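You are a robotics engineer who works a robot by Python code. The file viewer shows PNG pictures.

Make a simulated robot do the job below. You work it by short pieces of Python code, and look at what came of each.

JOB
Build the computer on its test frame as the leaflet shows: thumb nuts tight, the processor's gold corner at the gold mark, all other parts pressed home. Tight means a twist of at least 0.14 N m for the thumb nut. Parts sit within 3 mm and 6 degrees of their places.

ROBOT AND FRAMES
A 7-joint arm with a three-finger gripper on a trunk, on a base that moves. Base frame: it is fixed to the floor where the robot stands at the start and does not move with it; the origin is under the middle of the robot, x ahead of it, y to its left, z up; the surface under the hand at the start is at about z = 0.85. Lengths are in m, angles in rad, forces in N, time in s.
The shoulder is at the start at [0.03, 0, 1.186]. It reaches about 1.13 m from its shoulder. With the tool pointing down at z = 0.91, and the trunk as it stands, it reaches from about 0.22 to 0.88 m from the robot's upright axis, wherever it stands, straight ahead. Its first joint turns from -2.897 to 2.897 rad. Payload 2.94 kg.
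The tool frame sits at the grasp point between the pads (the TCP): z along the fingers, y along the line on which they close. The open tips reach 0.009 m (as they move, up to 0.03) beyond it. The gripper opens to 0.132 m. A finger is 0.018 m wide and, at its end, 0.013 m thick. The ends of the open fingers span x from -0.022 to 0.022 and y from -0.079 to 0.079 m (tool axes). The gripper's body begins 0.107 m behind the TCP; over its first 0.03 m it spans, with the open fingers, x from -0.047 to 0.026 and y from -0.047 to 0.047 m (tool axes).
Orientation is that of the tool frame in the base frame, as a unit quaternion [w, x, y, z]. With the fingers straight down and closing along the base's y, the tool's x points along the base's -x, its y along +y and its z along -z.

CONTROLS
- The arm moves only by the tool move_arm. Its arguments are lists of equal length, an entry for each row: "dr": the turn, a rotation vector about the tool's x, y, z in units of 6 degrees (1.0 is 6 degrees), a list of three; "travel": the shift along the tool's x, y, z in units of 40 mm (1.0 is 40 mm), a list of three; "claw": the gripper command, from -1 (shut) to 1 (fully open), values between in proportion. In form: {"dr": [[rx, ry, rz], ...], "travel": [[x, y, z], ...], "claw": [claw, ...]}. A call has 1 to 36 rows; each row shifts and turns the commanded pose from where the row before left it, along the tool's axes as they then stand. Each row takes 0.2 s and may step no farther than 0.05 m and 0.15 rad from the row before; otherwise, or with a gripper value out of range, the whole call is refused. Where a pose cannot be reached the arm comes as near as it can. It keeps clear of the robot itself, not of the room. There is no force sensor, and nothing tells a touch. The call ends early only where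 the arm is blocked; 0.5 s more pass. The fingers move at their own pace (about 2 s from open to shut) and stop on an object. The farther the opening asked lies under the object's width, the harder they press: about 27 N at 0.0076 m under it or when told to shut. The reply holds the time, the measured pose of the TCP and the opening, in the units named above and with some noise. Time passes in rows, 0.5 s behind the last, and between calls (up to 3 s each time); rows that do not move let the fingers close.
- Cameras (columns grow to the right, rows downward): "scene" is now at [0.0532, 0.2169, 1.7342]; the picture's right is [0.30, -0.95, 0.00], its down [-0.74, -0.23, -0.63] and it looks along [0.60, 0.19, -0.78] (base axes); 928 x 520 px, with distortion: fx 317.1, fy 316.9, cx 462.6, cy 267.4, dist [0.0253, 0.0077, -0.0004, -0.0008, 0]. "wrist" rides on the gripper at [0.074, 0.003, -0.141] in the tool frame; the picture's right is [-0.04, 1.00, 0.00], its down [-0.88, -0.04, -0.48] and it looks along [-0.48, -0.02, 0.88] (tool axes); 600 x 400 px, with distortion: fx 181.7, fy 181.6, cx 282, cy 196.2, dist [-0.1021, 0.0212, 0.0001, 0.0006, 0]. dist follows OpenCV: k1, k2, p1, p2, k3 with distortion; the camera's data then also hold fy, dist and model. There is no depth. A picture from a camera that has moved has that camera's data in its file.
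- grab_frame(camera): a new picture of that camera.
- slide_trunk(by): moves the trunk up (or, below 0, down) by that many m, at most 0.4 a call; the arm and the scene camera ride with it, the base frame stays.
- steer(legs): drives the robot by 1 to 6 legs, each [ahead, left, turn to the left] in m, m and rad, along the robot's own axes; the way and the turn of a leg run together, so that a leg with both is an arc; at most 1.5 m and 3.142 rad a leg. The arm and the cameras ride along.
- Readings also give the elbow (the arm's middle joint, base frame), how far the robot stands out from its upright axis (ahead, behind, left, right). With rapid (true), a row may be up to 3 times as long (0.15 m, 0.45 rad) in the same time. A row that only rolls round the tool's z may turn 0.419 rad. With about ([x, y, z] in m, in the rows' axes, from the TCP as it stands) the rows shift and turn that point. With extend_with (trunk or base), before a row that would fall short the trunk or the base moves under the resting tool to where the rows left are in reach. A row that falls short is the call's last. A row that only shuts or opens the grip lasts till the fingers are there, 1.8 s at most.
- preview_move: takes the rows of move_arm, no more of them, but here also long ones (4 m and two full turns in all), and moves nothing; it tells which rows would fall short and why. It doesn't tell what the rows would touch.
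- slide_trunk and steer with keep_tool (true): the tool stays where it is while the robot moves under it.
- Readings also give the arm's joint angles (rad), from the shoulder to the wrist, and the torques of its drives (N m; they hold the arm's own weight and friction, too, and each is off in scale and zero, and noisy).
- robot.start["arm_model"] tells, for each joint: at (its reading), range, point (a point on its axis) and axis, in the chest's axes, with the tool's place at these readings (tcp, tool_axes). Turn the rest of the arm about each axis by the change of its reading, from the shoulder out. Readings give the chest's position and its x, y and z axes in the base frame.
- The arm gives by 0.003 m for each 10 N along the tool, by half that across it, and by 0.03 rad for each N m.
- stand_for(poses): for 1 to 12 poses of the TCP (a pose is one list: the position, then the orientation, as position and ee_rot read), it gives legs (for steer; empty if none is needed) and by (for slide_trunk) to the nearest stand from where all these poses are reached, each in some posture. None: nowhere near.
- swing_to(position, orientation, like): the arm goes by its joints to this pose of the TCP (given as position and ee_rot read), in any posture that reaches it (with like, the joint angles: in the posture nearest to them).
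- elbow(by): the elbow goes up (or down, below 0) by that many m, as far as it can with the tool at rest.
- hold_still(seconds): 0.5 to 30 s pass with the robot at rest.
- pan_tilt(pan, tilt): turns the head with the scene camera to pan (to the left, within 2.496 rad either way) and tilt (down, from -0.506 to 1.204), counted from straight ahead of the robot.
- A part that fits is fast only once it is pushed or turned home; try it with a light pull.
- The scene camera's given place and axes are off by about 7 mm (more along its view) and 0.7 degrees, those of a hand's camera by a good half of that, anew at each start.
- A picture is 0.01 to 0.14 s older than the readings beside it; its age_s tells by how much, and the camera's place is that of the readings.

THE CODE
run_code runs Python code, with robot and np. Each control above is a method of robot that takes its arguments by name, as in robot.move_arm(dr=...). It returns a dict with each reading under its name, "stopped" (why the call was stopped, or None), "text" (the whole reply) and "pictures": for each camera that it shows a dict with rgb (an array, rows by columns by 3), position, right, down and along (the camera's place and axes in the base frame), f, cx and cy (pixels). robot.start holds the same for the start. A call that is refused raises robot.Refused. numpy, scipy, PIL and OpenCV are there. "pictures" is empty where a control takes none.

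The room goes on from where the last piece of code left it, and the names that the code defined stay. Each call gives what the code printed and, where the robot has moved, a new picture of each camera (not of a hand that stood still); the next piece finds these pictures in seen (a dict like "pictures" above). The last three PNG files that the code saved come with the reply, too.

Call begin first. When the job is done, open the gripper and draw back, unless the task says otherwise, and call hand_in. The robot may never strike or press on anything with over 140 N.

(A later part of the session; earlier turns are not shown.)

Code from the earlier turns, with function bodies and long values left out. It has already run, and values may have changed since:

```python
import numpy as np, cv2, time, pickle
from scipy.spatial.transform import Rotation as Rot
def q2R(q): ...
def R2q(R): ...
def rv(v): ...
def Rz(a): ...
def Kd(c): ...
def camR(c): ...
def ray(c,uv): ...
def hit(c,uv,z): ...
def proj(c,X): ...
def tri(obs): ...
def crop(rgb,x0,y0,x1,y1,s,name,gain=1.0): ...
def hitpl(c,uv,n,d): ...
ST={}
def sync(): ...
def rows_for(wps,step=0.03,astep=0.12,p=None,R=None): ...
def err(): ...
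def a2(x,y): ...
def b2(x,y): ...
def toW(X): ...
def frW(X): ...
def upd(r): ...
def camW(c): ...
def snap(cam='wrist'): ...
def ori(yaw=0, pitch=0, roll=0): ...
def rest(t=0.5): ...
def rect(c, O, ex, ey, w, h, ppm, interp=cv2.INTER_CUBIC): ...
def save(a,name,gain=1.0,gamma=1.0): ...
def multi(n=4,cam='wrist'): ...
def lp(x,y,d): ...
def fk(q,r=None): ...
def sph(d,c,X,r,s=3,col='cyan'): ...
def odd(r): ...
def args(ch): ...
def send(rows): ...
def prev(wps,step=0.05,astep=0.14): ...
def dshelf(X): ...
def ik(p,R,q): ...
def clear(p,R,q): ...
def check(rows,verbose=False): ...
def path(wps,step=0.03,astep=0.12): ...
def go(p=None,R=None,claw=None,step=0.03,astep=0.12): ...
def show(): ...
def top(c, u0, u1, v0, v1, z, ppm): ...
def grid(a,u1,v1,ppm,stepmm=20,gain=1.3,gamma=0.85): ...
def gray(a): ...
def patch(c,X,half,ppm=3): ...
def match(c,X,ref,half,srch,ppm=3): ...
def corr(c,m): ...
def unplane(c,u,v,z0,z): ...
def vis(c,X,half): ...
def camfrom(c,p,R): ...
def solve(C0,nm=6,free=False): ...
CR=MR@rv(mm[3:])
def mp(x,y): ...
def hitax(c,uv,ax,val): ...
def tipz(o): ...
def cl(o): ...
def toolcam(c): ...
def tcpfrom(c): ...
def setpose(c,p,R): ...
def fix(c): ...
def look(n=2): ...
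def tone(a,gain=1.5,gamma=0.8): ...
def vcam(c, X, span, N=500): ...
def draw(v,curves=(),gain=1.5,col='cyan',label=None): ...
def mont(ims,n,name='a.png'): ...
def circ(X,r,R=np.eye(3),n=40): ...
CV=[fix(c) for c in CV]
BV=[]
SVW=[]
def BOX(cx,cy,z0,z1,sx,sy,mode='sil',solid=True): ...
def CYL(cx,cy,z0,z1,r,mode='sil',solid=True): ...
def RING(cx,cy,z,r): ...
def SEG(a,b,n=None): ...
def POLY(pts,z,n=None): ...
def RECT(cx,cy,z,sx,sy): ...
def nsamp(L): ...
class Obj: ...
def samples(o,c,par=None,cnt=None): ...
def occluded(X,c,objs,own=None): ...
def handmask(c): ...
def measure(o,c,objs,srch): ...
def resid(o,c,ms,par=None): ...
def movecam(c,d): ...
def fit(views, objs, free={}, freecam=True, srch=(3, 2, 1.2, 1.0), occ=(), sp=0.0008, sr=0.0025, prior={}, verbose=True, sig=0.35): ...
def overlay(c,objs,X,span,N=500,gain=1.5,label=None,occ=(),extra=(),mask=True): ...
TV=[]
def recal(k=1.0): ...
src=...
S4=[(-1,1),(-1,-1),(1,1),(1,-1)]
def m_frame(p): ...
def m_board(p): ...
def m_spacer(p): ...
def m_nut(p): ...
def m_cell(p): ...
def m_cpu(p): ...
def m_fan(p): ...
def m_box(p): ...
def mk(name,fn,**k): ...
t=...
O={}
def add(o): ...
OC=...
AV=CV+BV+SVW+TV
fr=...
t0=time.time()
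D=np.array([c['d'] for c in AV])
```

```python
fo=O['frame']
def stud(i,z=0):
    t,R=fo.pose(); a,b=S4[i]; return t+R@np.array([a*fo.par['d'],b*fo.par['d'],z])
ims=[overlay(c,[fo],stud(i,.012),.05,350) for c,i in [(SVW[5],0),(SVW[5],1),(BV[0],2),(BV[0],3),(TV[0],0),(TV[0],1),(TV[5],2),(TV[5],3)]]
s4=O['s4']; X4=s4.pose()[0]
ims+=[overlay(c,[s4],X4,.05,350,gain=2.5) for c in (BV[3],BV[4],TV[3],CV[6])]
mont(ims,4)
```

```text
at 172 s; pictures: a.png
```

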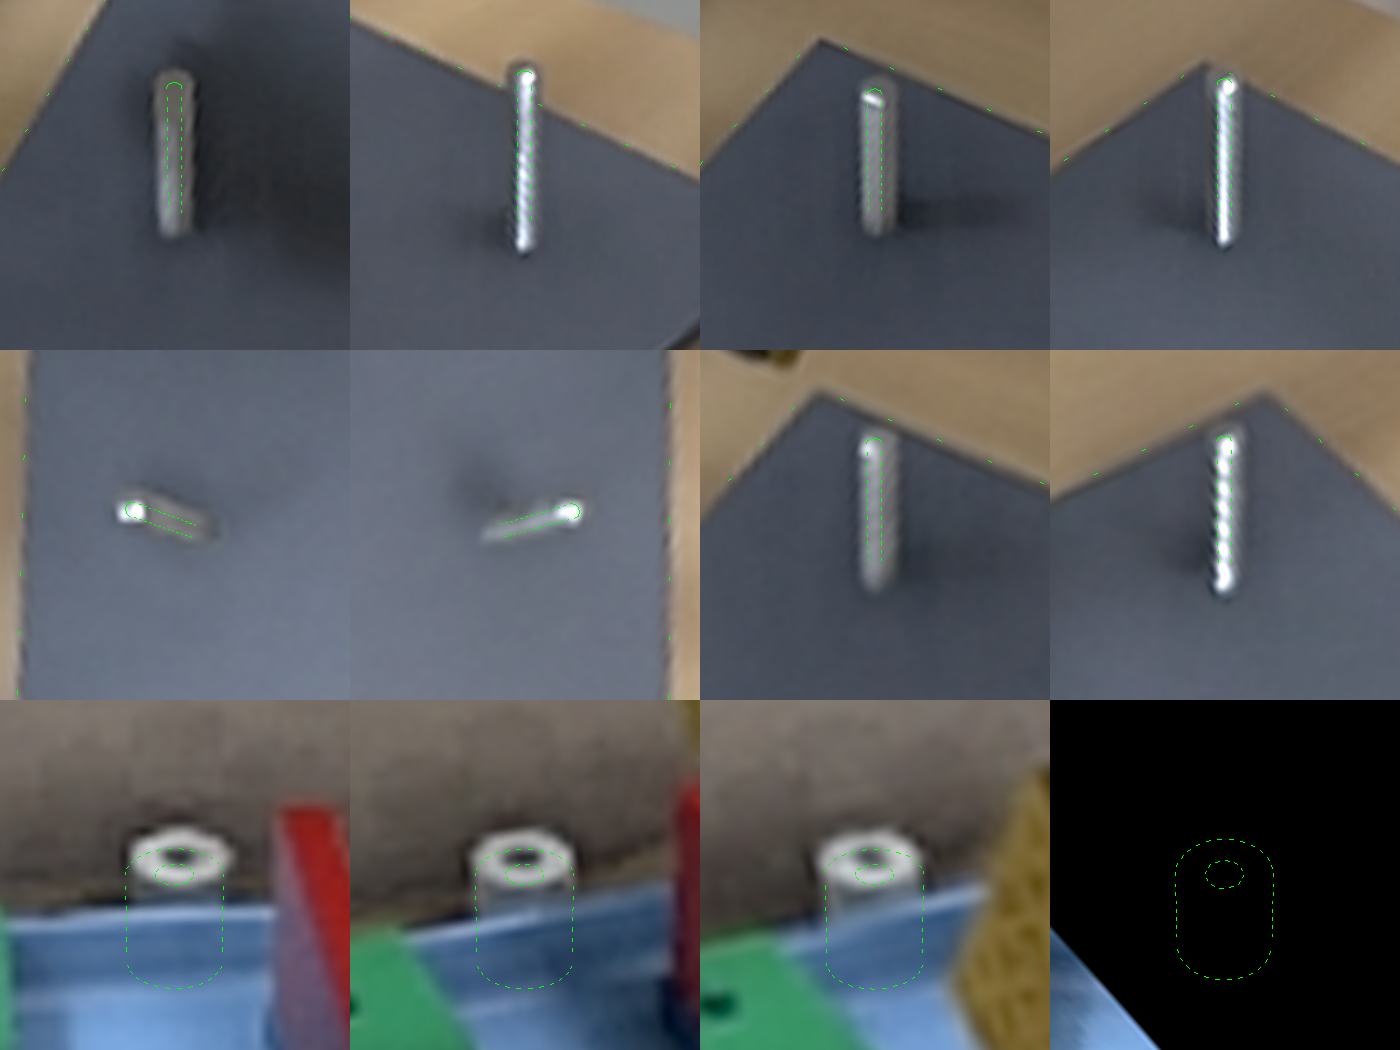

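```python
src=r'''
def m_frame(p):
    g=[BOX(0,0,-p['t'],0,p['s'],p['s'],'topsil')]
    for a,b in S4: g.append(CYL(a*p['d'],b*p['d'],0.0,p['h'],p['r'],'none'))
    return g
def m_sptop(p): return [CYL(0,0,-p['h'],0,p['r'],'top'),RING(0,0,0,p['rh'])]
def stud(i,z=0):
    fo=O['frame']; t,R=fo.pose(); a,b=S4[i]; return t+R@np.array([a*fo.par['d'],b*fo.par['d'],z])
def studcv(i): 
    h=O['frame'].par['h']; return [circ(stud(i),.0024),circ(stud(i,h-.0024),.0024),stud(i,h)]
'''
open('lib11.py','w').write(src); exec(src)
fo.fn=m_frame; fo.par.update(r=.0024,h=.030,d=.082,rx=0,ry=0,t=.003)
O['board'].par.update(t=.0016,rx=0,ry=0); O['cell'].par['h']=.003; O['cpu'].par['t']=.0015
s4.fn=m_sptop; s4.par.update(z=.8665,x=.847,r=.00684,h=.0165)
CR=rv([-.0012,-.0008,.0004])@CR
for c in AV:
    d=c['d']; c.update(setpose(c,c['p']-d[:3],rv(-d[3:])@c['R'])); c['d']=np.zeros(6); c.pop('mask',None)
fr={n:'x y z' for n in O}; fr['frame']='x y z rz s'; fr['board']='x y z rz'
for n in('cpu','fan','chip'): fr[n]='x y z rz'
fit(AV,list(O.values()),fr,srch=(2.5,1.5,1.0),occ=OC,sp=0.0005,sr=0.002)
ims=[overlay(c,[fo],stud(i,.012),.05,350,extra=studcv(i)) for c,i in [(SVW[5],0),(SVW[5],1),(BV[0],2),(BV[0],3),(TV[0],0),(TV[0],1),(TV[5],2),(TV[5],3)]]
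X4=s4.pose()[0]
ims+=[overlay(c,[s4],X4,.05,350,gain=2.5) for c in (BV[3],BV[4],TV[3],CV[3])]
mont(ims,4)
```

```text
frame x=628.16(0.14) y=-307.53(0.14) z=856.82(0.19) rz=-0.96(0.04)d s=223.69(0.22) n 1059 med 0.08
board x=731.48(0.11) y=122.98(0.10) z=873.12(0.11) rz=1.21(0.02)d n 13649 med 0.14
nA x=580.53(0.10) y=3.97(0.10) z=867.12(0.12) n 1402 med 0.20
nB x=582.38(0.10) y=-33.54(0.10) z=867.11(0.11) n 1412 med 0.18
nC x=544.68(0.10) y=-123.14(0.10) z=867.12(0.12) n 1275 med 0.19
nD x=543.85(0.10) y=-85.24(0.10) z=867.21(0.12) n 1285 med 0.20
s1 x=729.73(0.11) y=-76.28(0.11) z=869.15(0.12) n 1067 med 0.13
s2 x=742.05(0.12) y=-137.08(0.11) z=869.14(0.12) n 1218 med 0.14
s3 x=592.59(0.10) y=-151.38(0.10) z=869.19(0.12) n 1240 med 0.15
s4 x=850.41(0.26) y=4.45(0.14) z=865.47(0.20) n 648 med 0.13
cell x=548.21(0.10) y=40.99(0.11) z=864.25(0.13) n 825 med 0.15
cpu x=639.73(0.09) y=-27.18(0.09) z=863.10(0.11) rz=1.14(0.10)d n 3330 med 0.21
fan x=661.63(0.10) y=-113.75(0.09) z=869.10(0.11) rz=1.20(0.06)d n 4061 med 0.13
chip x=598.21(0.10) y=42.02(0.10) z=867.14(0.13) rz=0.85(0.17)d n 1391 med 0.16
at 172 s; pictures: a.png
```

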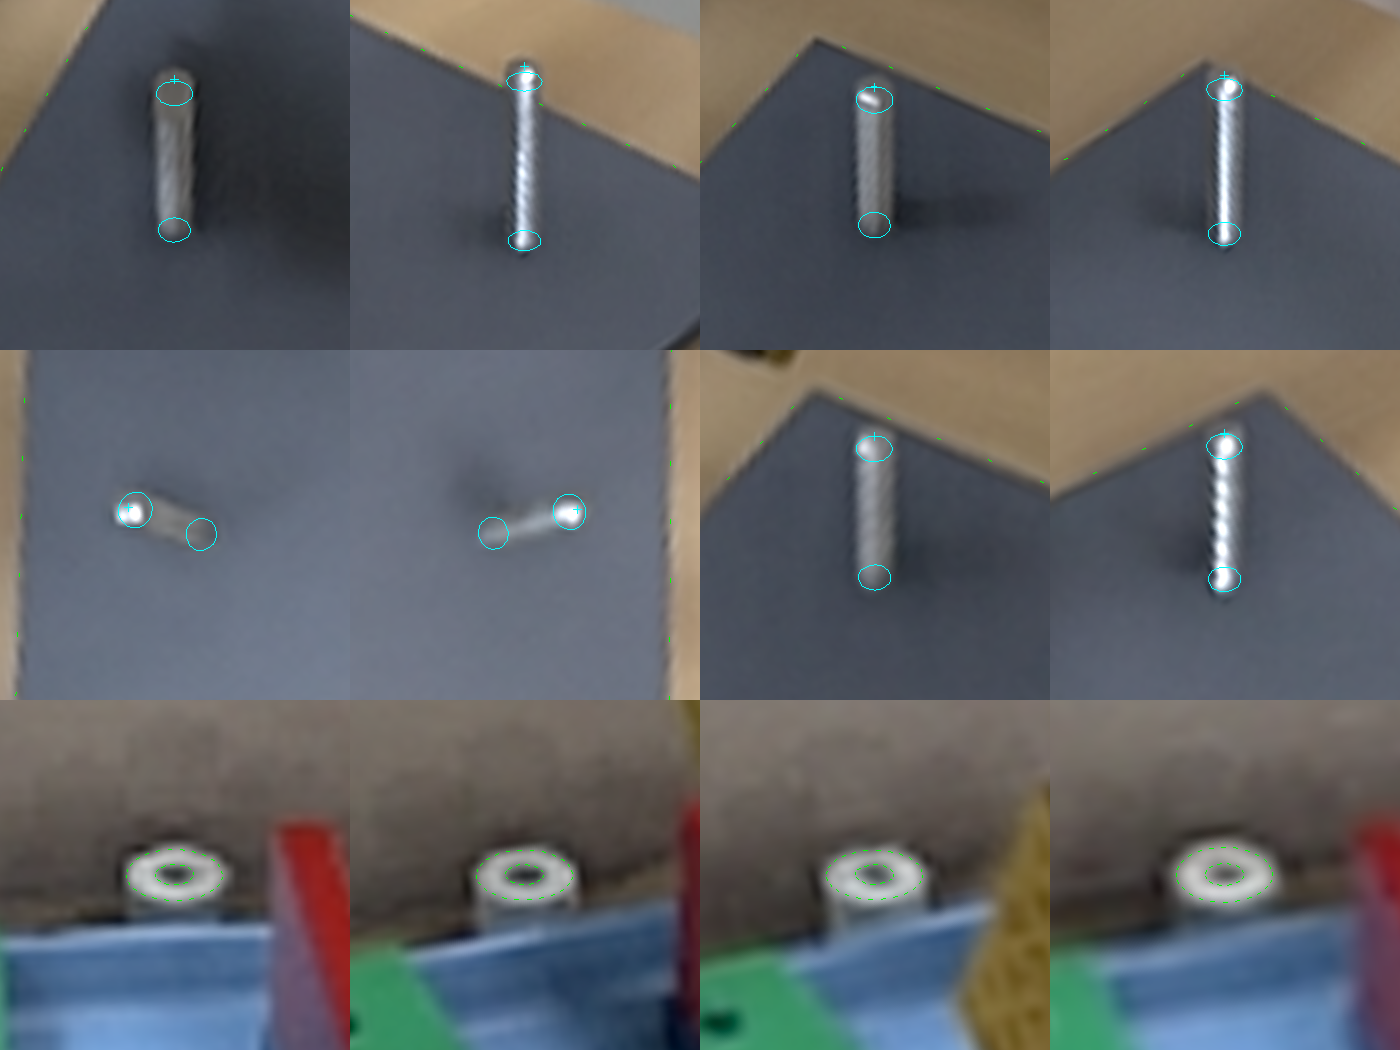

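```python
go([0.58,-0.28,0.97],ori(0,25))
HV=[]
for p,o in [([0.56,-0.28,1.10],(0,48)),([0.58,-0.28,1.17],(0,48)),([0.56,-0.28,1.30],(0,45)),([0.56,0.0,1.30],(0,45)),([0.58,0.0,1.17],(0,48)),([0.56,0.0,1.10],(0,48))]:
    go(p,ori(*o)); rest(); show(); HV.append(look(2))
def m_shelf(p): return [SEG([0,.40,0],[0,-.45,0],40),SEG([0,.40,p['h']],[0,-.45,p['h']],40)]
sh=mk('shelf',m_shelf,x=662,y=0,z=1205,h=18)
mont([overlay(c,[sh],[.66,c['p'][1],1.21],.16,420,gain=1.2) for c in HV],3)
```

```text
p [ 0.5581 -0.2804  1.1017] err mm [-1.9 -0.4  1.7] rot [-0.003  0.004 -0.007] open 0.132 q [ 0.39 -0.61  0.91  1.51  0.52  0.6  -0.72] clr 0.122
p [ 0.5791 -0.2818  1.1719] err mm [-0.9 -1.8  1.9] rot [-0.003  0.004 -0.007] open 0.132 q [ 0.38 -0.52  0.79  1.4   0.43  0.72 -0.59] clr 0.054
p [ 0.5592 -0.2819  1.3005] err mm [-0.8 -1.9  0.5] rot [-0.    -0.007 -0.006] open 0.132 q [ 0.39 -0.39  0.58  1.19  0.32  1.03 -0.45] clr 0.061
p [0.5609 0.0012 1.2985] err mm [ 0.9  1.2 -1.5] rot [-0.002 -0.004 -0.007] open 0.132 q [-0.35 -0.39  0.56  1.22 -0.29  1.02  0.4 ] clr 0.059
p [ 0.5797 -0.0008  1.1705] err mm [-0.3 -0.8  0.5] rot [-0.004 -0.005 -0.004] open 0.132 q [-0.34 -0.51  0.74  1.47 -0.41  0.67  0.55] clr 0.054
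p [0.5592 0.0011 1.1   ] err mm [-0.8  1.1  0. ] rot [-0.004 -0.005 -0.003] open 0.132 q [-0.35 -0.59  0.84  1.59 -0.52  0.55  0.69] clr 0.123
at 187 s; pictures: scene, wrist, a.png
```

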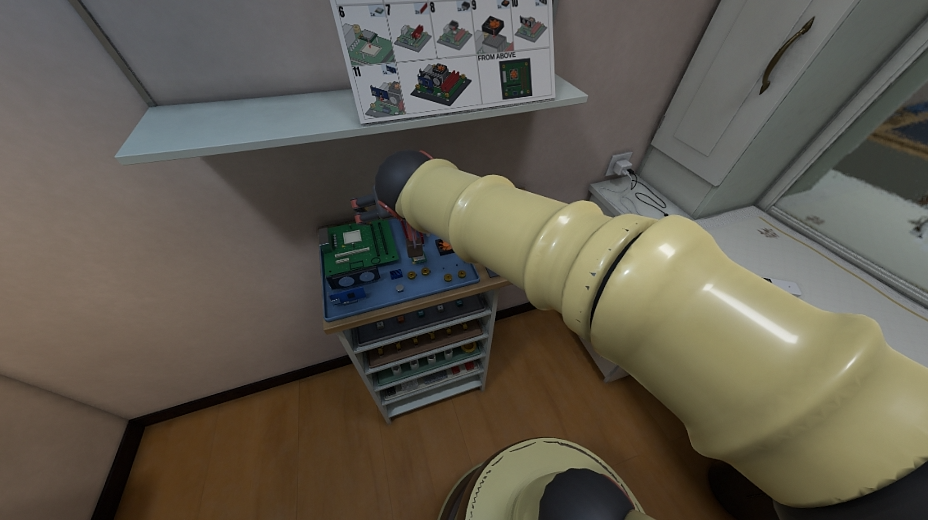

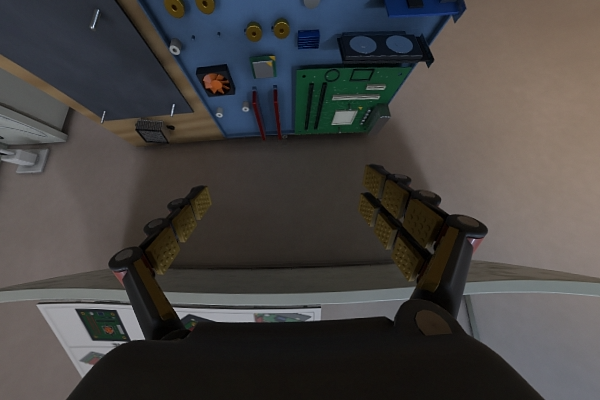

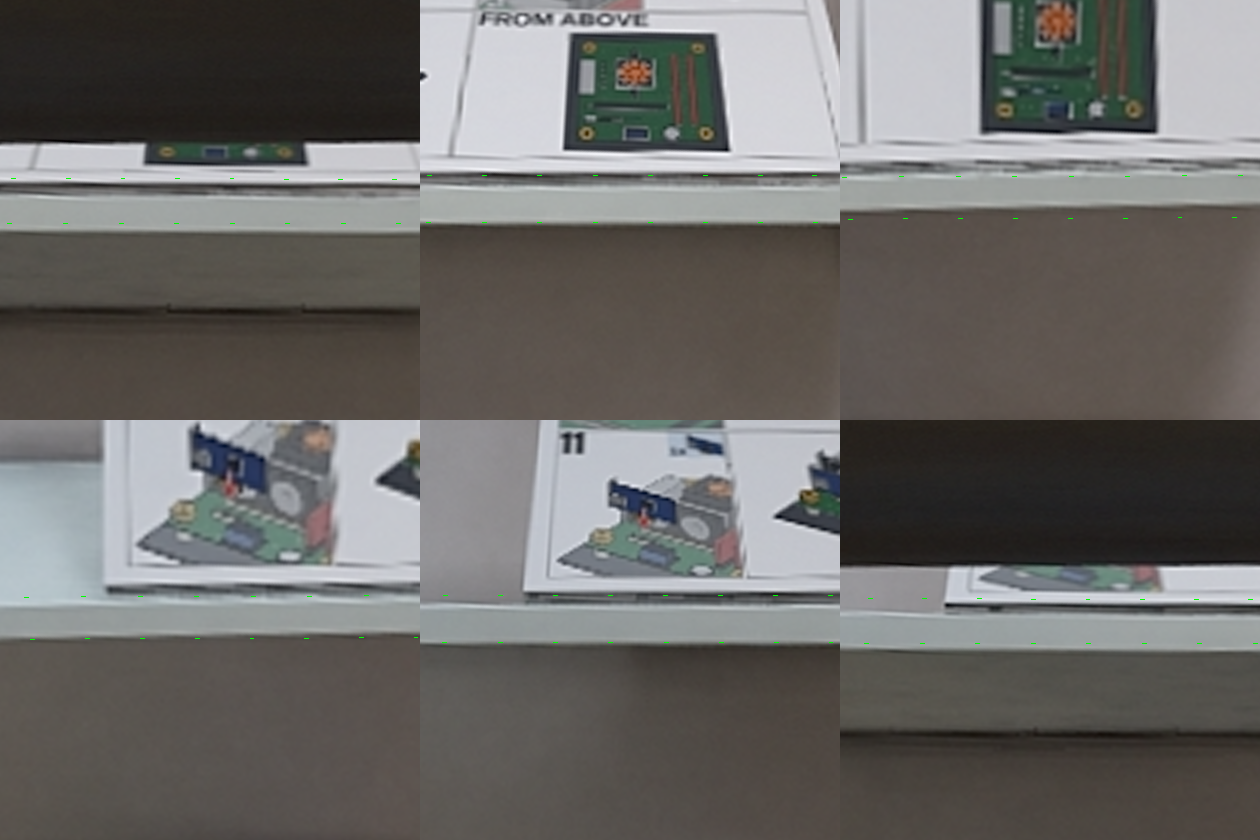

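```python
def m_shelf(p): return [SEG([0,.40,0],[0,-.44,0],60)]
sh=mk('shelf',m_shelf,x=670,y=0,z=1203,h=15,rz=1)
fit(HV,[sh],{'shelf':'x z rz'},freecam=False,srch=(3,2,1),prior={('shelf','x'):.02})
def m_line(p): return [SEG([0,.1,0],[0,-.44,0],50)]
wl=mk('wall',m_line,x=872,y=0,z=sh.par['z']*1000,rz=1.2)
for c,xy in ((HV[0],(210,312)),(HV[5],(210,315))):
    v=vcam(c,[.66,c['p'][1],1.21],.16,420); print('shelf back',hit(v,xy,sh.par['z']))
for c,xy in ((HV[3],(50,42)),):
    v=vcam(c,[.66,c['p'][1],1.21],.16,420); print('shelf back top',hit(v,xy,sh.par['z']+.015))
def m_line2(p): return [SEG([0,-.17,0],[0,-.45,0],50)]
tb=mk('tabback',m_line2,x=872,y=0,z=850,rz=1.2)
fit([BV[0],BV[1],BV[2],TV[5],TV[0],CV[0],CV[16]],[tb],{'tabback':'x rz'},freecam=False,srch=(3,2,1))
# scene views of wall features
upd(robot.pan_tilt(pan=-0.2,tilt=0.75))
mont([overlay(c,[tb],X,.2,460,gain=2) for c,X in ((BV[1],[.86,-.16,.86]),(HV[5],[.85,0,.86]),(HV[4],[.85,.0,.86]))],3)
```

```text
shelf x=666.78(0.26) z=1204.55(0.08) rz=1.16(0.06)d n 240 med 0.29
shelf back [ 0.9047 -0.2836  1.2046]
shelf back [ 0.9006 -0.0013  1.2046]
shelf back top [0.8622 0.0994 1.2196]
tabback x=867.09(0.64) rz=1.00(0.12)d n 292 med 0.18
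at 188 s; pictures: scene, wrist, a.png
```

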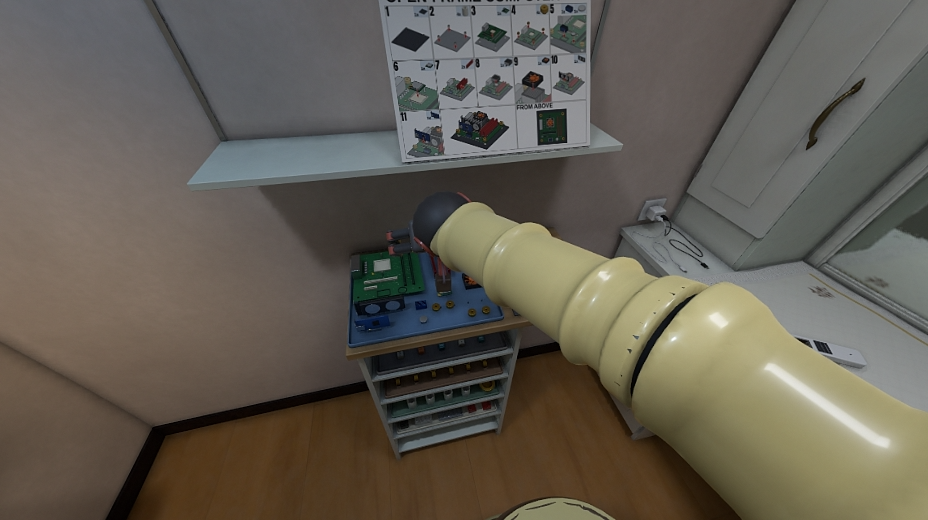

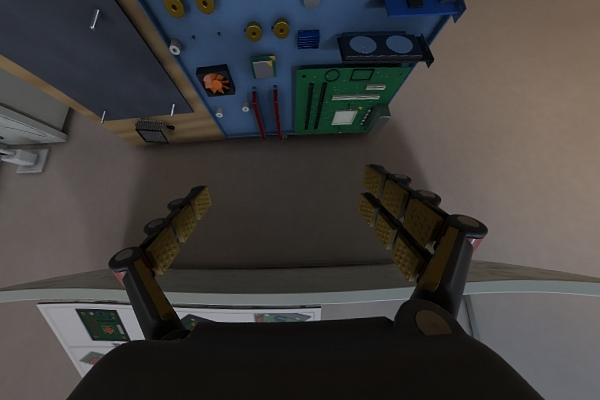

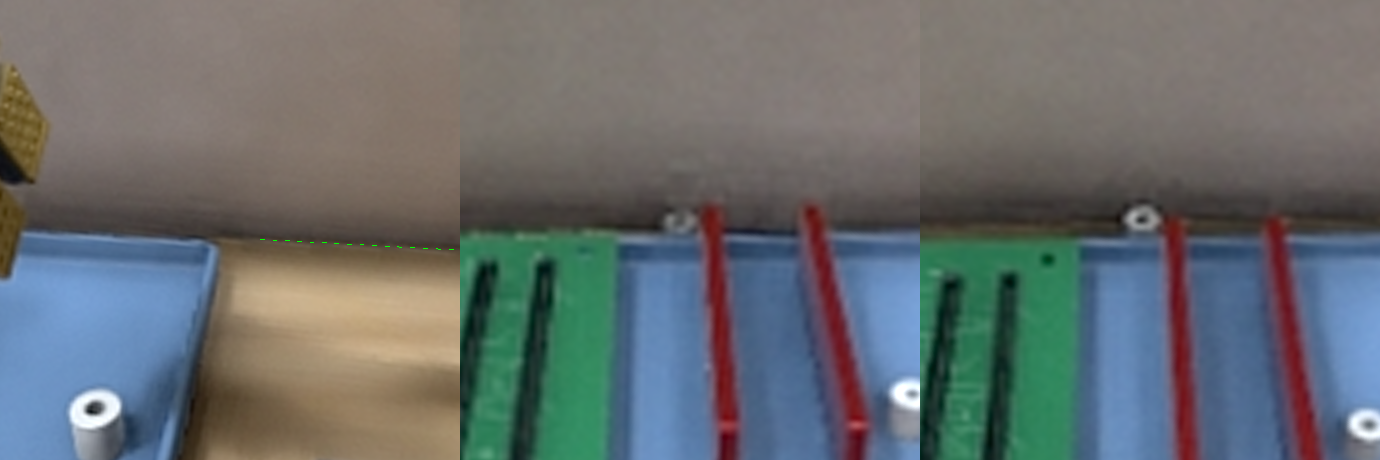

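```python
src=r'''
def dshelf(X):
    X=np.atleast_2d(X); u=X[:,0]+0.0202*X[:,1]; du=np.maximum(0.6665-u,0); dz=np.maximum(np.maximum(1.2040-X[:,2],X[:,2]-1.5),0)
    return np.minimum(np.hypot(du,dz),0.866-u+WALLX[0])
WALLX=[0.0]
def m_tray(p): return [BOX(0,0,-0.002,0,p['sx'],p['sy'],'topsil',False)]
'''
open('lib12.py','w').write(src); exec(src)
tr=mk('tray',m_tray,x=672,y=30,z=860,rz=1.2,sx=330,sy=388)
VV=[c for c in AV]
fit(VV,[tr],{'tray':'x y z rz sx sy'},freecam=False,srch=(4,3,2,1.2),occ=list(O.values())+OC[:4])
t,R=tr.pose(); cs_=[t+R@np.array([a*tr.par['sx']/2,b*tr.par['sy']/2,0]) for a,b in S4]; print(np.array(cs_))
mont([overlay(c,[tr],X,.06,350,gain=1.8) for c,X in ((SVW[2],cs_[0]),(SVW[0],cs_[0]),(SVW[4],cs_[1]),(SVW[5],cs_[1]),(BV[1],cs_[3]),(BV[0],cs_[3]),(BV[3],X4),(TV[4],cs_[3]))],4)
```

```text
tray x=674.69(0.08) y=33.82(0.06) z=864.90(0.10) rz=1.26(0.02)d sx=325.66(0.17) sy=383.32(0.16) n 1047 med 0.15
[[ 0.5077  0.2219  0.8649]
 [ 0.5161 -0.1614  0.8649]
 [ 0.8333  0.229   0.8649]
 [ 0.8417 -0.1542  0.8649]]
at 188 s; pictures: a.png
```

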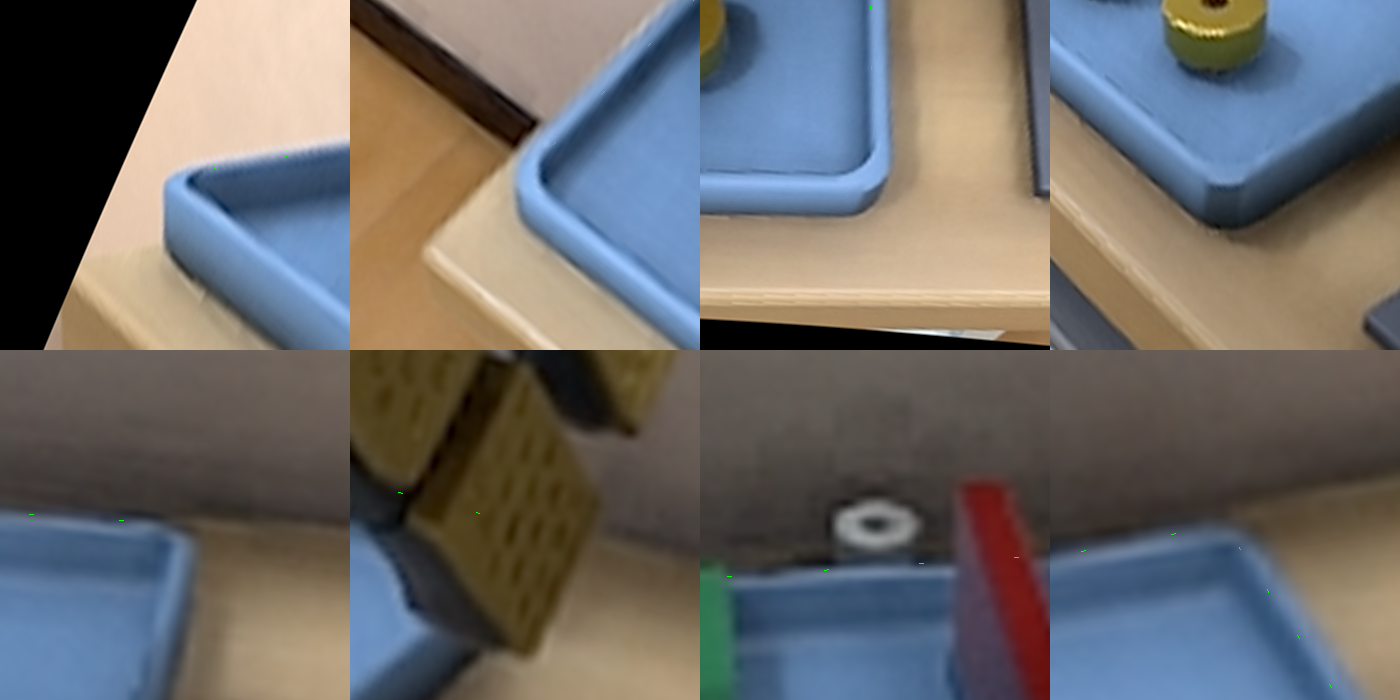

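```python
src=r'''
LM=['frame','board','nA','nB','nC','nD','s1','s2','s3','cell','cpu','fan','chip']
HELD=[]
def occs(): return [o for o in OC]+[o for n,o in O.items() if n not in LM]
def loc(n=2,free={},names=None,srch=(2.5,1.5,1.0),verbose=False,extra=()):
    c=look(n); names=LM if names is None else names
    objs=[O[k] for k in names]+[O[k] for k in free if k in O and k not in names]+list(extra)
    occ=[o for o in OC+list(O.values()) if o not in objs]
    c['st']=fit([c],objs,free,srch=srch,occ=occ,sp=0.0007,sr=0.0025,verbose=verbose); ST['c']=c
    return c
def q(c): return ' '.join(f"{k}:{len(np.concatenate(v))}/{np.median(abs(np.concatenate(v))):.2f}" for k,v in c['st'].items())
def rerr(Rt,R): return Rot.from_matrix(Rt@R.T).as_rotvec()
def servo(p,R,off=(0,0,0),tol=0.0003,atol=0.004,n=4,claw=None,step=0.02,first=True,**k):
    # bring tool point off to p, tool axes to R, by sight
    p=np.array(p,float); off=np.array(off,float)
    if first: go(p-R@off+ST.get('bp',0),rv(ST.get('ba',np.zeros(3)))@R,claw,step=step)
    for i in range(n+1):
        c=loc(**k); e=p-(c['p']+c['R']@off); a=rerr(R,c['R'])
        print('  servo',np.round(e*1000,2),np.round(a*1000,1),'sd',np.round(c['sd'][:3]*1000,2))
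        if (np.linalg.norm(e)<tol and np.linalg.norm(a)<atol) or i==n: break
        if np.linalg.norm(e)>0.008: raise RuntimeError('servo error too large')
        if np.linalg.norm(a)<atol*0.7: a=a*0
        R2=rv(a)@ST['cR']; go(ST['cp']+ST['cR']@off+e-R2@off,R2)
    ST['bp']=ST['cp']-c['p']; ST['ba']=rerr(ST['cR'],c['R'])
    return c
def rel(d,step=0.004,claw=None): return go(ST['cp']+np.array(d,float),claw=claw,step=step)
def dump():
    pickle.dump({n:(o.fn.__name__,o.hand,o.par,o.R0) for n,o in O.items()},open('objs.pkl','wb'))
'''
open('lib13.py','w').write(src); exec(src); dump()
for o in OC:
    if o.name=='rim': o.par.update(x=.8362,z=.864,h=.014,rz=np.radians(1.26))
go([0.54,-0.2,1.0],ori(0,10)); go([0.57,-0.307,0.93],ori(0,0),claw=cl(0.022)); rest(1)
c=servo([0.57,-0.307,0.8568+0.006],ori(0,0),off=[0,0,tipz(0.022)]); print(q(c)); show()
for i in range(12):
    rel([0,0,-0.0008]); c=loc(); print(np.round((ST['cp'][2]-ST['bp'][2]-tipz(.022)-.8568)*1000,2),np.round((c['p'][2]-tipz(.022)-.8568)*1000,2),np.round((ST['p'][2]-tipz(.022)-.8568)*1000,2),np.round(c['p'][:2]*1000,1),ST['tau'])
    if ST['cp'][2]-ST['bp'][2]-c['p'][2]<-0.0022: break
rel([0,0,0.02])
```

```text
servo [-0.95  0.5   0.45] [ 2.3 -2.5  1.3] sd [0.15 0.11 0.12]
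  servo [ 0.32 -0.06 -0.66] [-4.4  9.1  1.6] sd [0.15 0.11 0.12]
  servo [0.23 0.33 0.68] [ 2.1 -3.3  1.5] sd [0.14 0.11 0.12]
  servo [ 0.05 -0.53  0.36] [ 1.9 -3.   1.6] sd [0.14 0.11 0.12]
  servo [ 0.41  0.24 -0.13] [ 2.3 -2.8  1.9] sd [0.14 0.11 0.12]
frame:36/0.09 board:253/0.19 nA:47/0.27 nB:55/0.29 nC:56/0.35 nD:56/0.22 s1:52/0.12 s3:48/0.17 cpu:118/0.24 fan:149/0.09 chip:14/0.15
p [ 0.5699 -0.3075  0.8923] err mm [ 0.3 -0.7 -0.7] rot [-0.003  0.004 -0.006] open 0.0218 q [ 0.3   0.1   0.66  1.29 -0.    1.1  -0.3 ] clr 0.065
5.33 5.57 4.87 [ 569.8 -307.3] [ -0.06 -25.58 -23.   -12.77   0.25  -0.29  -0.1 ]
4.53 5.4 4.77 [ 569.7 -307.4] [  0.25 -26.42 -22.58 -12.91   0.24  -0.04  -0.04]
3.73 4.43 5.97 [ 569.8 -307.5] [  0.88 -25.65 -22.25 -13.34   0.25  -0.08  -0.17]
2.93 3.56 3.07 [ 569.9 -307.6] [  0.51 -25.73 -22.89 -14.09   0.27  -0.16  -0.14]
2.13 2.85 1.67 [ 569.9 -307.6] [  0.02 -25.53 -23.05 -13.09   0.23  -0.18  -0.14]
1.33 2.18 1.57 [ 569.9 -307.7] [  1.3  -25.96 -23.17 -12.92   0.25  -0.18  -0.08]
0.53 1.52 1.37 [ 569.9 -307.8] [  0.83 -25.28 -22.63 -13.68   0.3   -0.08   0.  ]
-0.27 0.85 1.07 [ 570.1 -307. ] [  0.4  -25.75 -22.62 -13.55   0.24  -0.1   -0.06]
-1.07 0.8 1.27 [ 570.  -307.6] [ -0.4  -24.37 -21.16 -12.13   0.44  -0.42   0.01]
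-1.87 0.78 1.27 [ 570.  -307.4] [  0.29 -23.68 -20.97 -12.52   0.39  -0.09  -0.02]
at 203 s; pictures: scene, wrist
```

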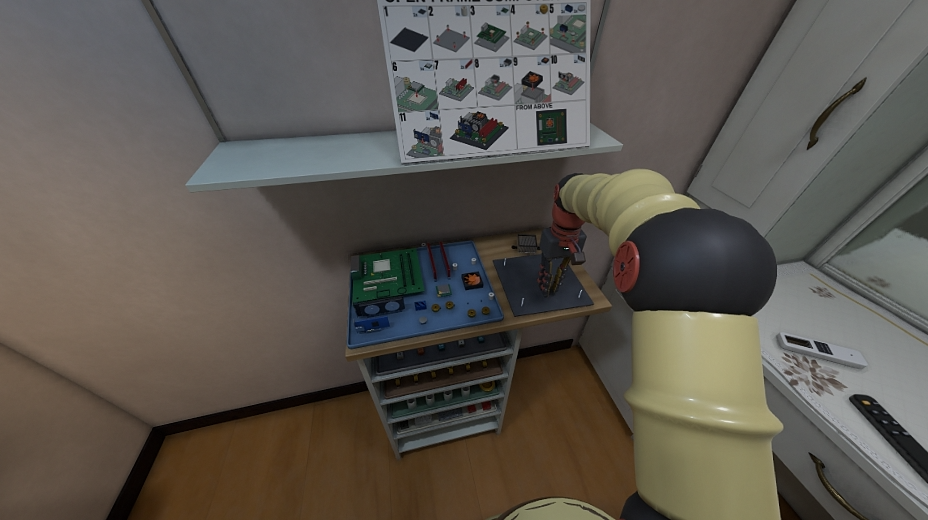

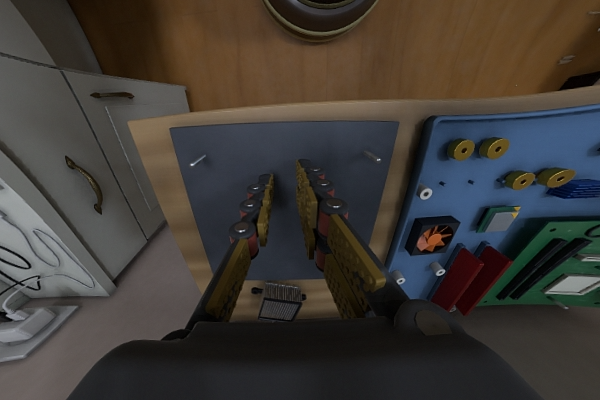

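```python
src=r'''
def tipz(o): return 0.0308-(0.061-np.sqrt(0.061**2-(o/2-0.02)**2))
def Xof(n): return O[n].pose()[0]
def tipcv(c):
    o=c['open']; z=tipz(o); L=[]
    for y,xa,xb in((-o/2,-.009,.009),(o/2,.004,.022),(o/2,-.022,-.004)):
        L.append((c['p']+np.array([[xa,y,z-.012],[xa,y,z],[xb,y,z],[xb,y,z-.012]])@c['R'].T,'red'))
    return L
def attach(n,c):
    # make an in-hand copy of object n from its world pose
    o=O[n]; t,R=o.pose(); h=o.copy(n+'_h'); h.hand=True; tt=(t-c['p'])@c['R']
    h.par.update(x=tt[0],y=tt[1],z=tt[2],rx=0,ry=0,rz=0); h.R0=c['R'].T@R; return h
def scn(X,span=0.08,N=420,objs=(),n=3,gain=1.8):
    s=multi(n,'scene'); return draw(vcam(s,X,span,N),gain=gain)
'''
open('lib14.py','w').write(src); exec(src)
go([0.585,-0.25,0.935],ori(0,0)); X=Xof('s3')
c=servo([X[0],X[1],0.879],ori(0,0),off=[0,0,tipz(.022)],tol=.0007,n=2,free={'s3':'x y'},verbose=True); X=Xof('s3')
c=servo([X[0],X[1],0.8665],ori(0,0),off=[0,0,tipz(.022)],tol=.0005,n=3,step=0.004); print(q(c))
for i in range(3):
    rel([0,0,-0.0007]); c=loc(); print(np.round((c['p']+c['R']@[0,0,tipz(.022)])*1000,2))
mont([overlay(c,[O['s3']],X,.06,500,extra=tipcv(c)),scn(X,.06,500)],2)
```

```text
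s3 x=592.65(0.19) y=-151.61(0.15) n 50 med 0.07
  servo [-0.69 -0.9  -0.48] [ 4.8  3.9 -8.3] sd [0.07 0.08 0.08]
s3 x=592.62(0.20) y=-151.46(0.15) n 48 med 0.09
  servo [ 0.46  0.84 -0.59] [-10.2   4.9   0.9] sd [0.06 0.08 0.08]
s3 x=592.66(0.20) y=-151.62(0.15) n 49 med 0.10
  servo [-0.49  0.91  0.24] [ 2.1 -4.3  0.5] sd [0.06 0.08 0.08]
  servo [ 0.41 -0.24 -0.18] [ 3.3 -3.3  0.9] sd [0.06 0.07 0.07]
  servo [ 0.33 -0.98 -0.21] [-2.5  6.8  0.7] sd [0.06 0.06 0.07]
  servo [-0.99 -0.38  0.57] [-3.9 -3.6  0.8] sd [0.06 0.07 0.07]
  servo [ 0.72  0.06 -0.56] [4.2 1.1 1. ] sd [0.06 0.06 0.07]
frame:58/0.09 board:571/0.17 nA:56/0.24 nB:55/0.21 nC:56/0.24 nD:56/0.25 s2:52/0.09 s3:51/0.16 cell:40/0.11 cpu:116/0.41 fan:33/0.15 chip:54/0.11
[ 592.38 -151.89  866.52]
[ 591.85 -151.98  865.46]
[ 592.5  -152.47  864.27]
at 211 s; pictures: scene, wrist, a.png
```

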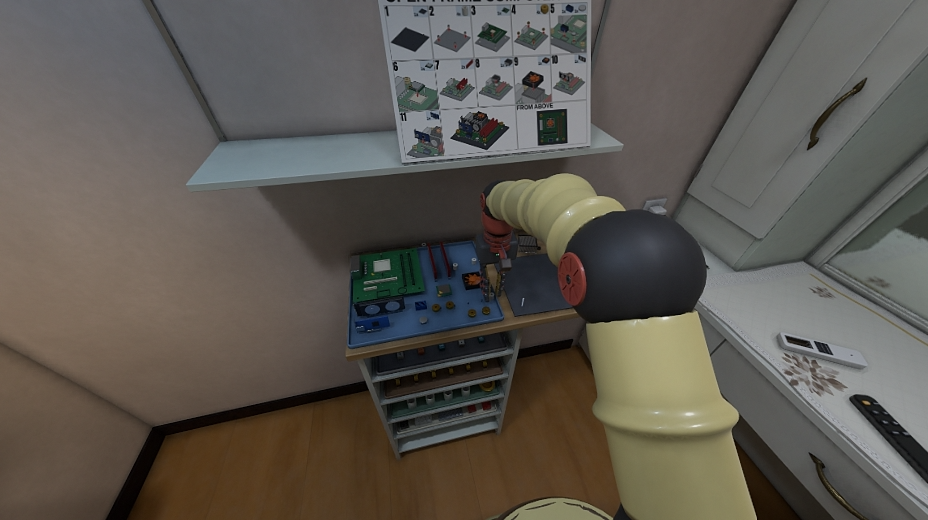

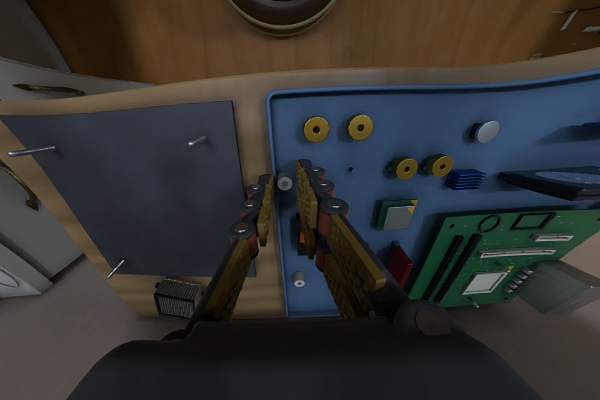

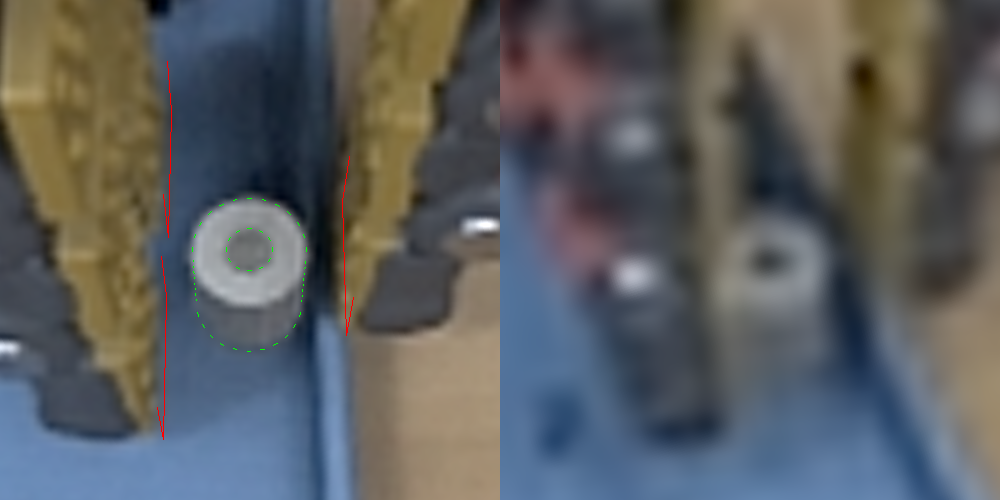

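```python
t=open('lib13.py').read().replace("atol=0.004","atol=0.012").replace("if np.linalg.norm(a)<atol*0.7: a=a*0","if np.linalg.norm(a)<atol: a=a*0\n        if np.linalg.norm(e)<0.0015: e=e*0.75").replace("LM=['frame','board','nA','nB','nC','nD','s1','s2','s3','cell','cpu','fan','chip']\nHELD=[]","")
open('lib13.py','w').write(t); exec(t)
go(claw=cl(0.006)); rest(0.5); show()
c=loc(free={'s3':'x y'},verbose=True); H=attach('s3',c); print(H)
LM.remove('s3'); O['s3'].par['z']=0
rel([0,0,0.025],step=0.006); c=loc(free={H.name:'x y'},extra=[H],verbose=True); show()
mont([overlay(c,[H],H.wpose(c)[0],.05,500,extra=tipcv(c)),scn(H.wpose(c)[0],.06,500)],2)
```

```text
p [ 0.5922 -0.1519  0.8953] err mm [ 0.4 -0.1  0.7] rot [-0.004 -0.    -0.003] open 0.0122 q [ 0.03  0.09  0.65  1.31 -0.    1.09 -0.04] clr 0.041
s3 x=591.46(0.23) y=-150.74(0.25) n 24 med 0.19
s3_h x=0.76 y=1.78 z=25.54 rx=0.00d ry=0.00d rz=0.00d h=16.59 r=6.84 rh=2.80
s3_h x=0.51(0.24) y=1.74(0.25) n 24 med 0.25
p [ 0.5912 -0.1516  0.9192] err mm [-0.6  0.2 -0.4] rot [-0.003  0.002 -0.003] open 0.0122 q [ 0.03  0.08  0.62  1.3  -0.    1.14 -0.04] clr 0.033
at 214 s; pictures: scene, wrist, a.png
```

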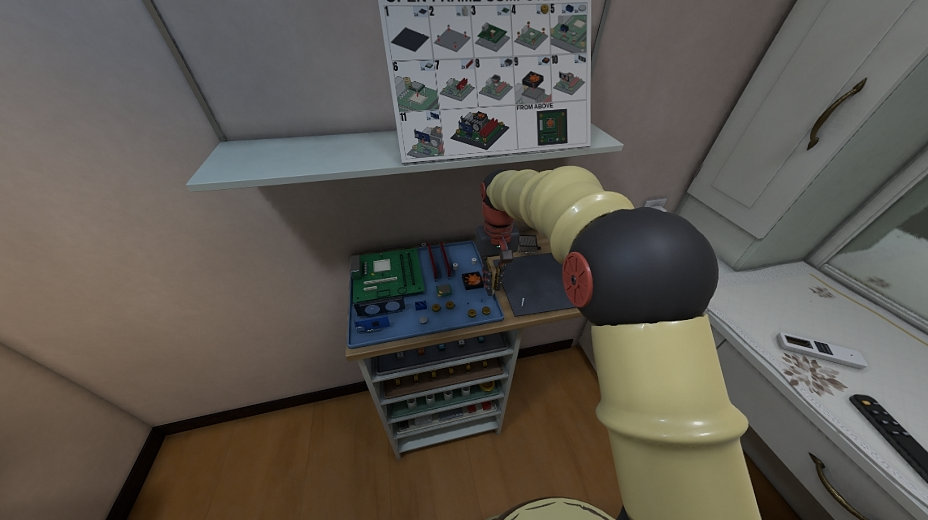

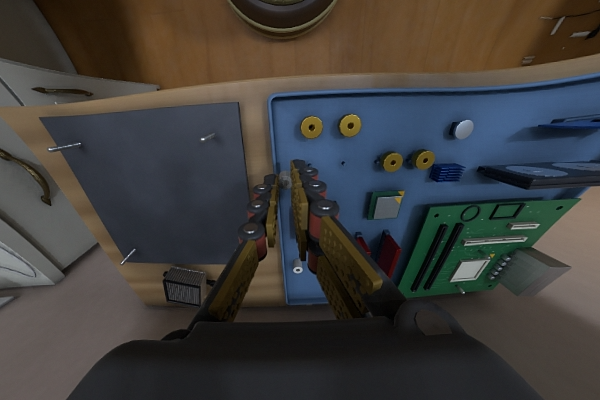

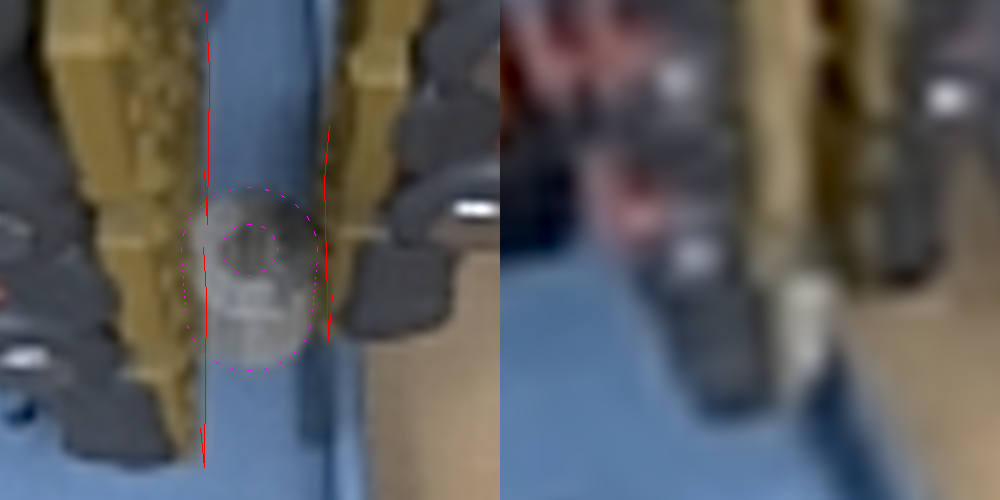

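```python
O['frame'].par['h']=0.0308
def hb(H,d):  # tool coords of the point d below the part's origin along its axis
    t,R=H.pose(); return t-R[:,2]*d
S=stud(0,.0308); print(S)
rel([0,0,0.025],step=0.01)
go(S+[0,0,0.012]-ori()@hb(H,.0163),ori(),step=0.015)
c=loc(4,free={H.name:'x y rx ry'},extra=[H],verbose=True)
c=servo(S+[0,0,0.003],ori(),off=hb(H,.0163),step=0.004); print(q(c))
mont([overlay(c,[H],S,.05,500,extra=studcv(0),gain=2),scn(S,.06,500)],2)
```

```text
[ 0.5475 -0.2242  0.8876]
s3_h x=0.76(0.25) y=1.74(0.28) rx=-1.65(1.76)d ry=-1.97(1.83)d n 27 med 0.21
  servo [-0.22  1.01  0.83] [ 3.9 -2.2  0.9] sd [0.13 0.13 0.13]
  servo [ 0.29 -0.43 -0.17] [ 4.1 -2.   0.9] sd [0.13 0.13 0.13]
  servo [0.13 0.21 0.3 ] [ 3.8 -2.   1. ] sd [0.13 0.13 0.13]
  servo [ 0.14 -0.1   0.17] [ 3.6 -2.3  1.1] sd [0.13 0.13 0.13]
frame:33/0.07 board:625/0.14 nA:53/0.22 nB:56/0.19 nC:54/0.16 nD:56/0.21 cell:39/0.23 cpu:136/0.25 fan:18/0.13 chip:50/0.11
at 220 s; pictures: scene, wrist, a.png
```

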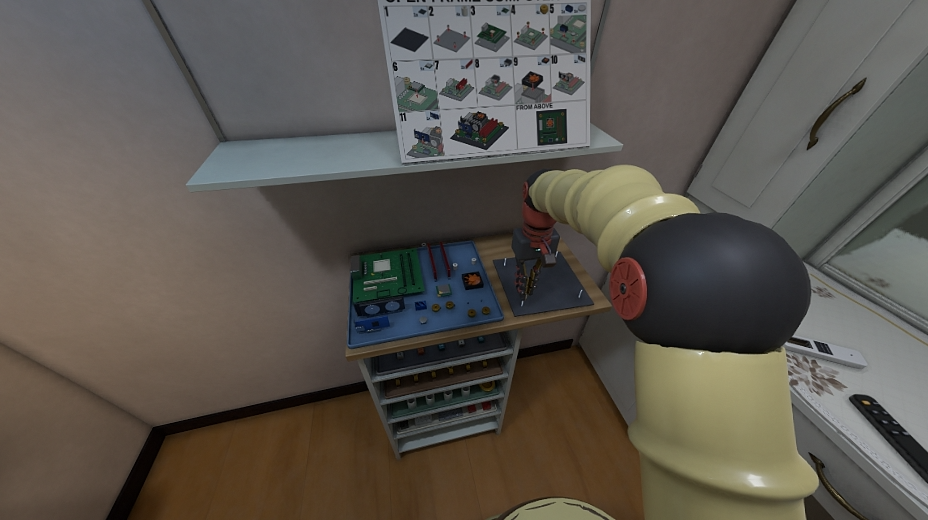

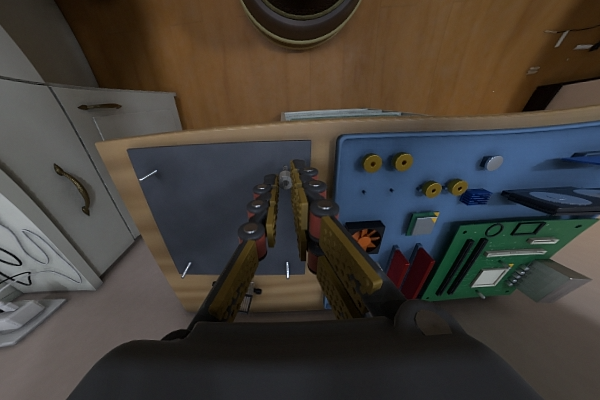

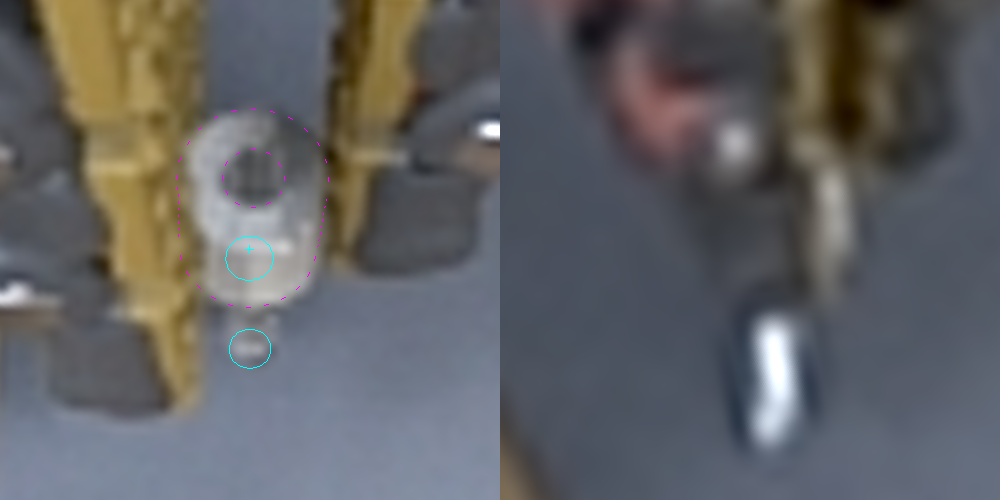

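```python
src=r'''
def descend(steps,off,lagmax=0.0022,H=None,dirv=(0,0,-1),hfree='x y',**k):
    dirv=np.array(dirv,float); c=ST['c']; x0=c['p']+c['R']@off; tot=0; tau0=ST['tau'].copy()
    for d in steps:
        rel(dirv*d,step=0.003); tot+=d
        h=H.copy() if H else None
        c=loc(free={h.name:hfree},extra=[h],**k) if H else loc(**k); x=c['p']+c['R']@off; lag=tot-(x-x0)@dirv
        print(np.round(x*1000,2),'lag %.2f'%(lag*1000),'dtau',np.round((ST['tau']-tau0)[1:4],1),'o',ST['open'],np.round(np.array([h.par[a]-H.par[a] for a in hfree.split()])*1000,2) if H else '')
        if lag>lagmax: return c,False
    return c,True
'''
open('lib15.py','w').write(src); exec(src)
H.par.update(rx=0,ry=-0.01,x=.00065,y=.0016)
c,ok=descend([.002]*4+[.004]*2,hb(H,.0163),H=H)
mont([overlay(c,[H],S,.05,500,extra=studcv(0),gain=2),scn(S,.06,500)],2)
```

```text
[ 547.18 -225.15  888.96] lag 0.52 dtau [ 0.4 -0.1  0.4] o 0.0122 [0.05 0.26]
[ 547.2  -224.52  886.9 ] lag 0.47 dtau [0.4 0.2 0.8] o 0.0122 [0.06 0.26]
[ 547.55 -225.01  884.45] lag 0.01 dtau [ 0.7 -0.4  0.1] o 0.0122 [0.19 0.53]
[ 547.97 -224.77  882.6 ] lag 0.16 dtau [0.7 0.3 0.3] o 0.0122 [0.12 0.46]
[ 547.53 -224.99  878.59] lag 0.16 dtau [-0.1  0.2  0.3] o 0.0122 [0.06 0.58]
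[ 547.35 -224.96  874.37] lag -0.07 dtau [ 0.6 -0.1  0.8] o 0.0122 [-0.15  0.21]
at 224 s; pictures: scene, wrist, a.png
```

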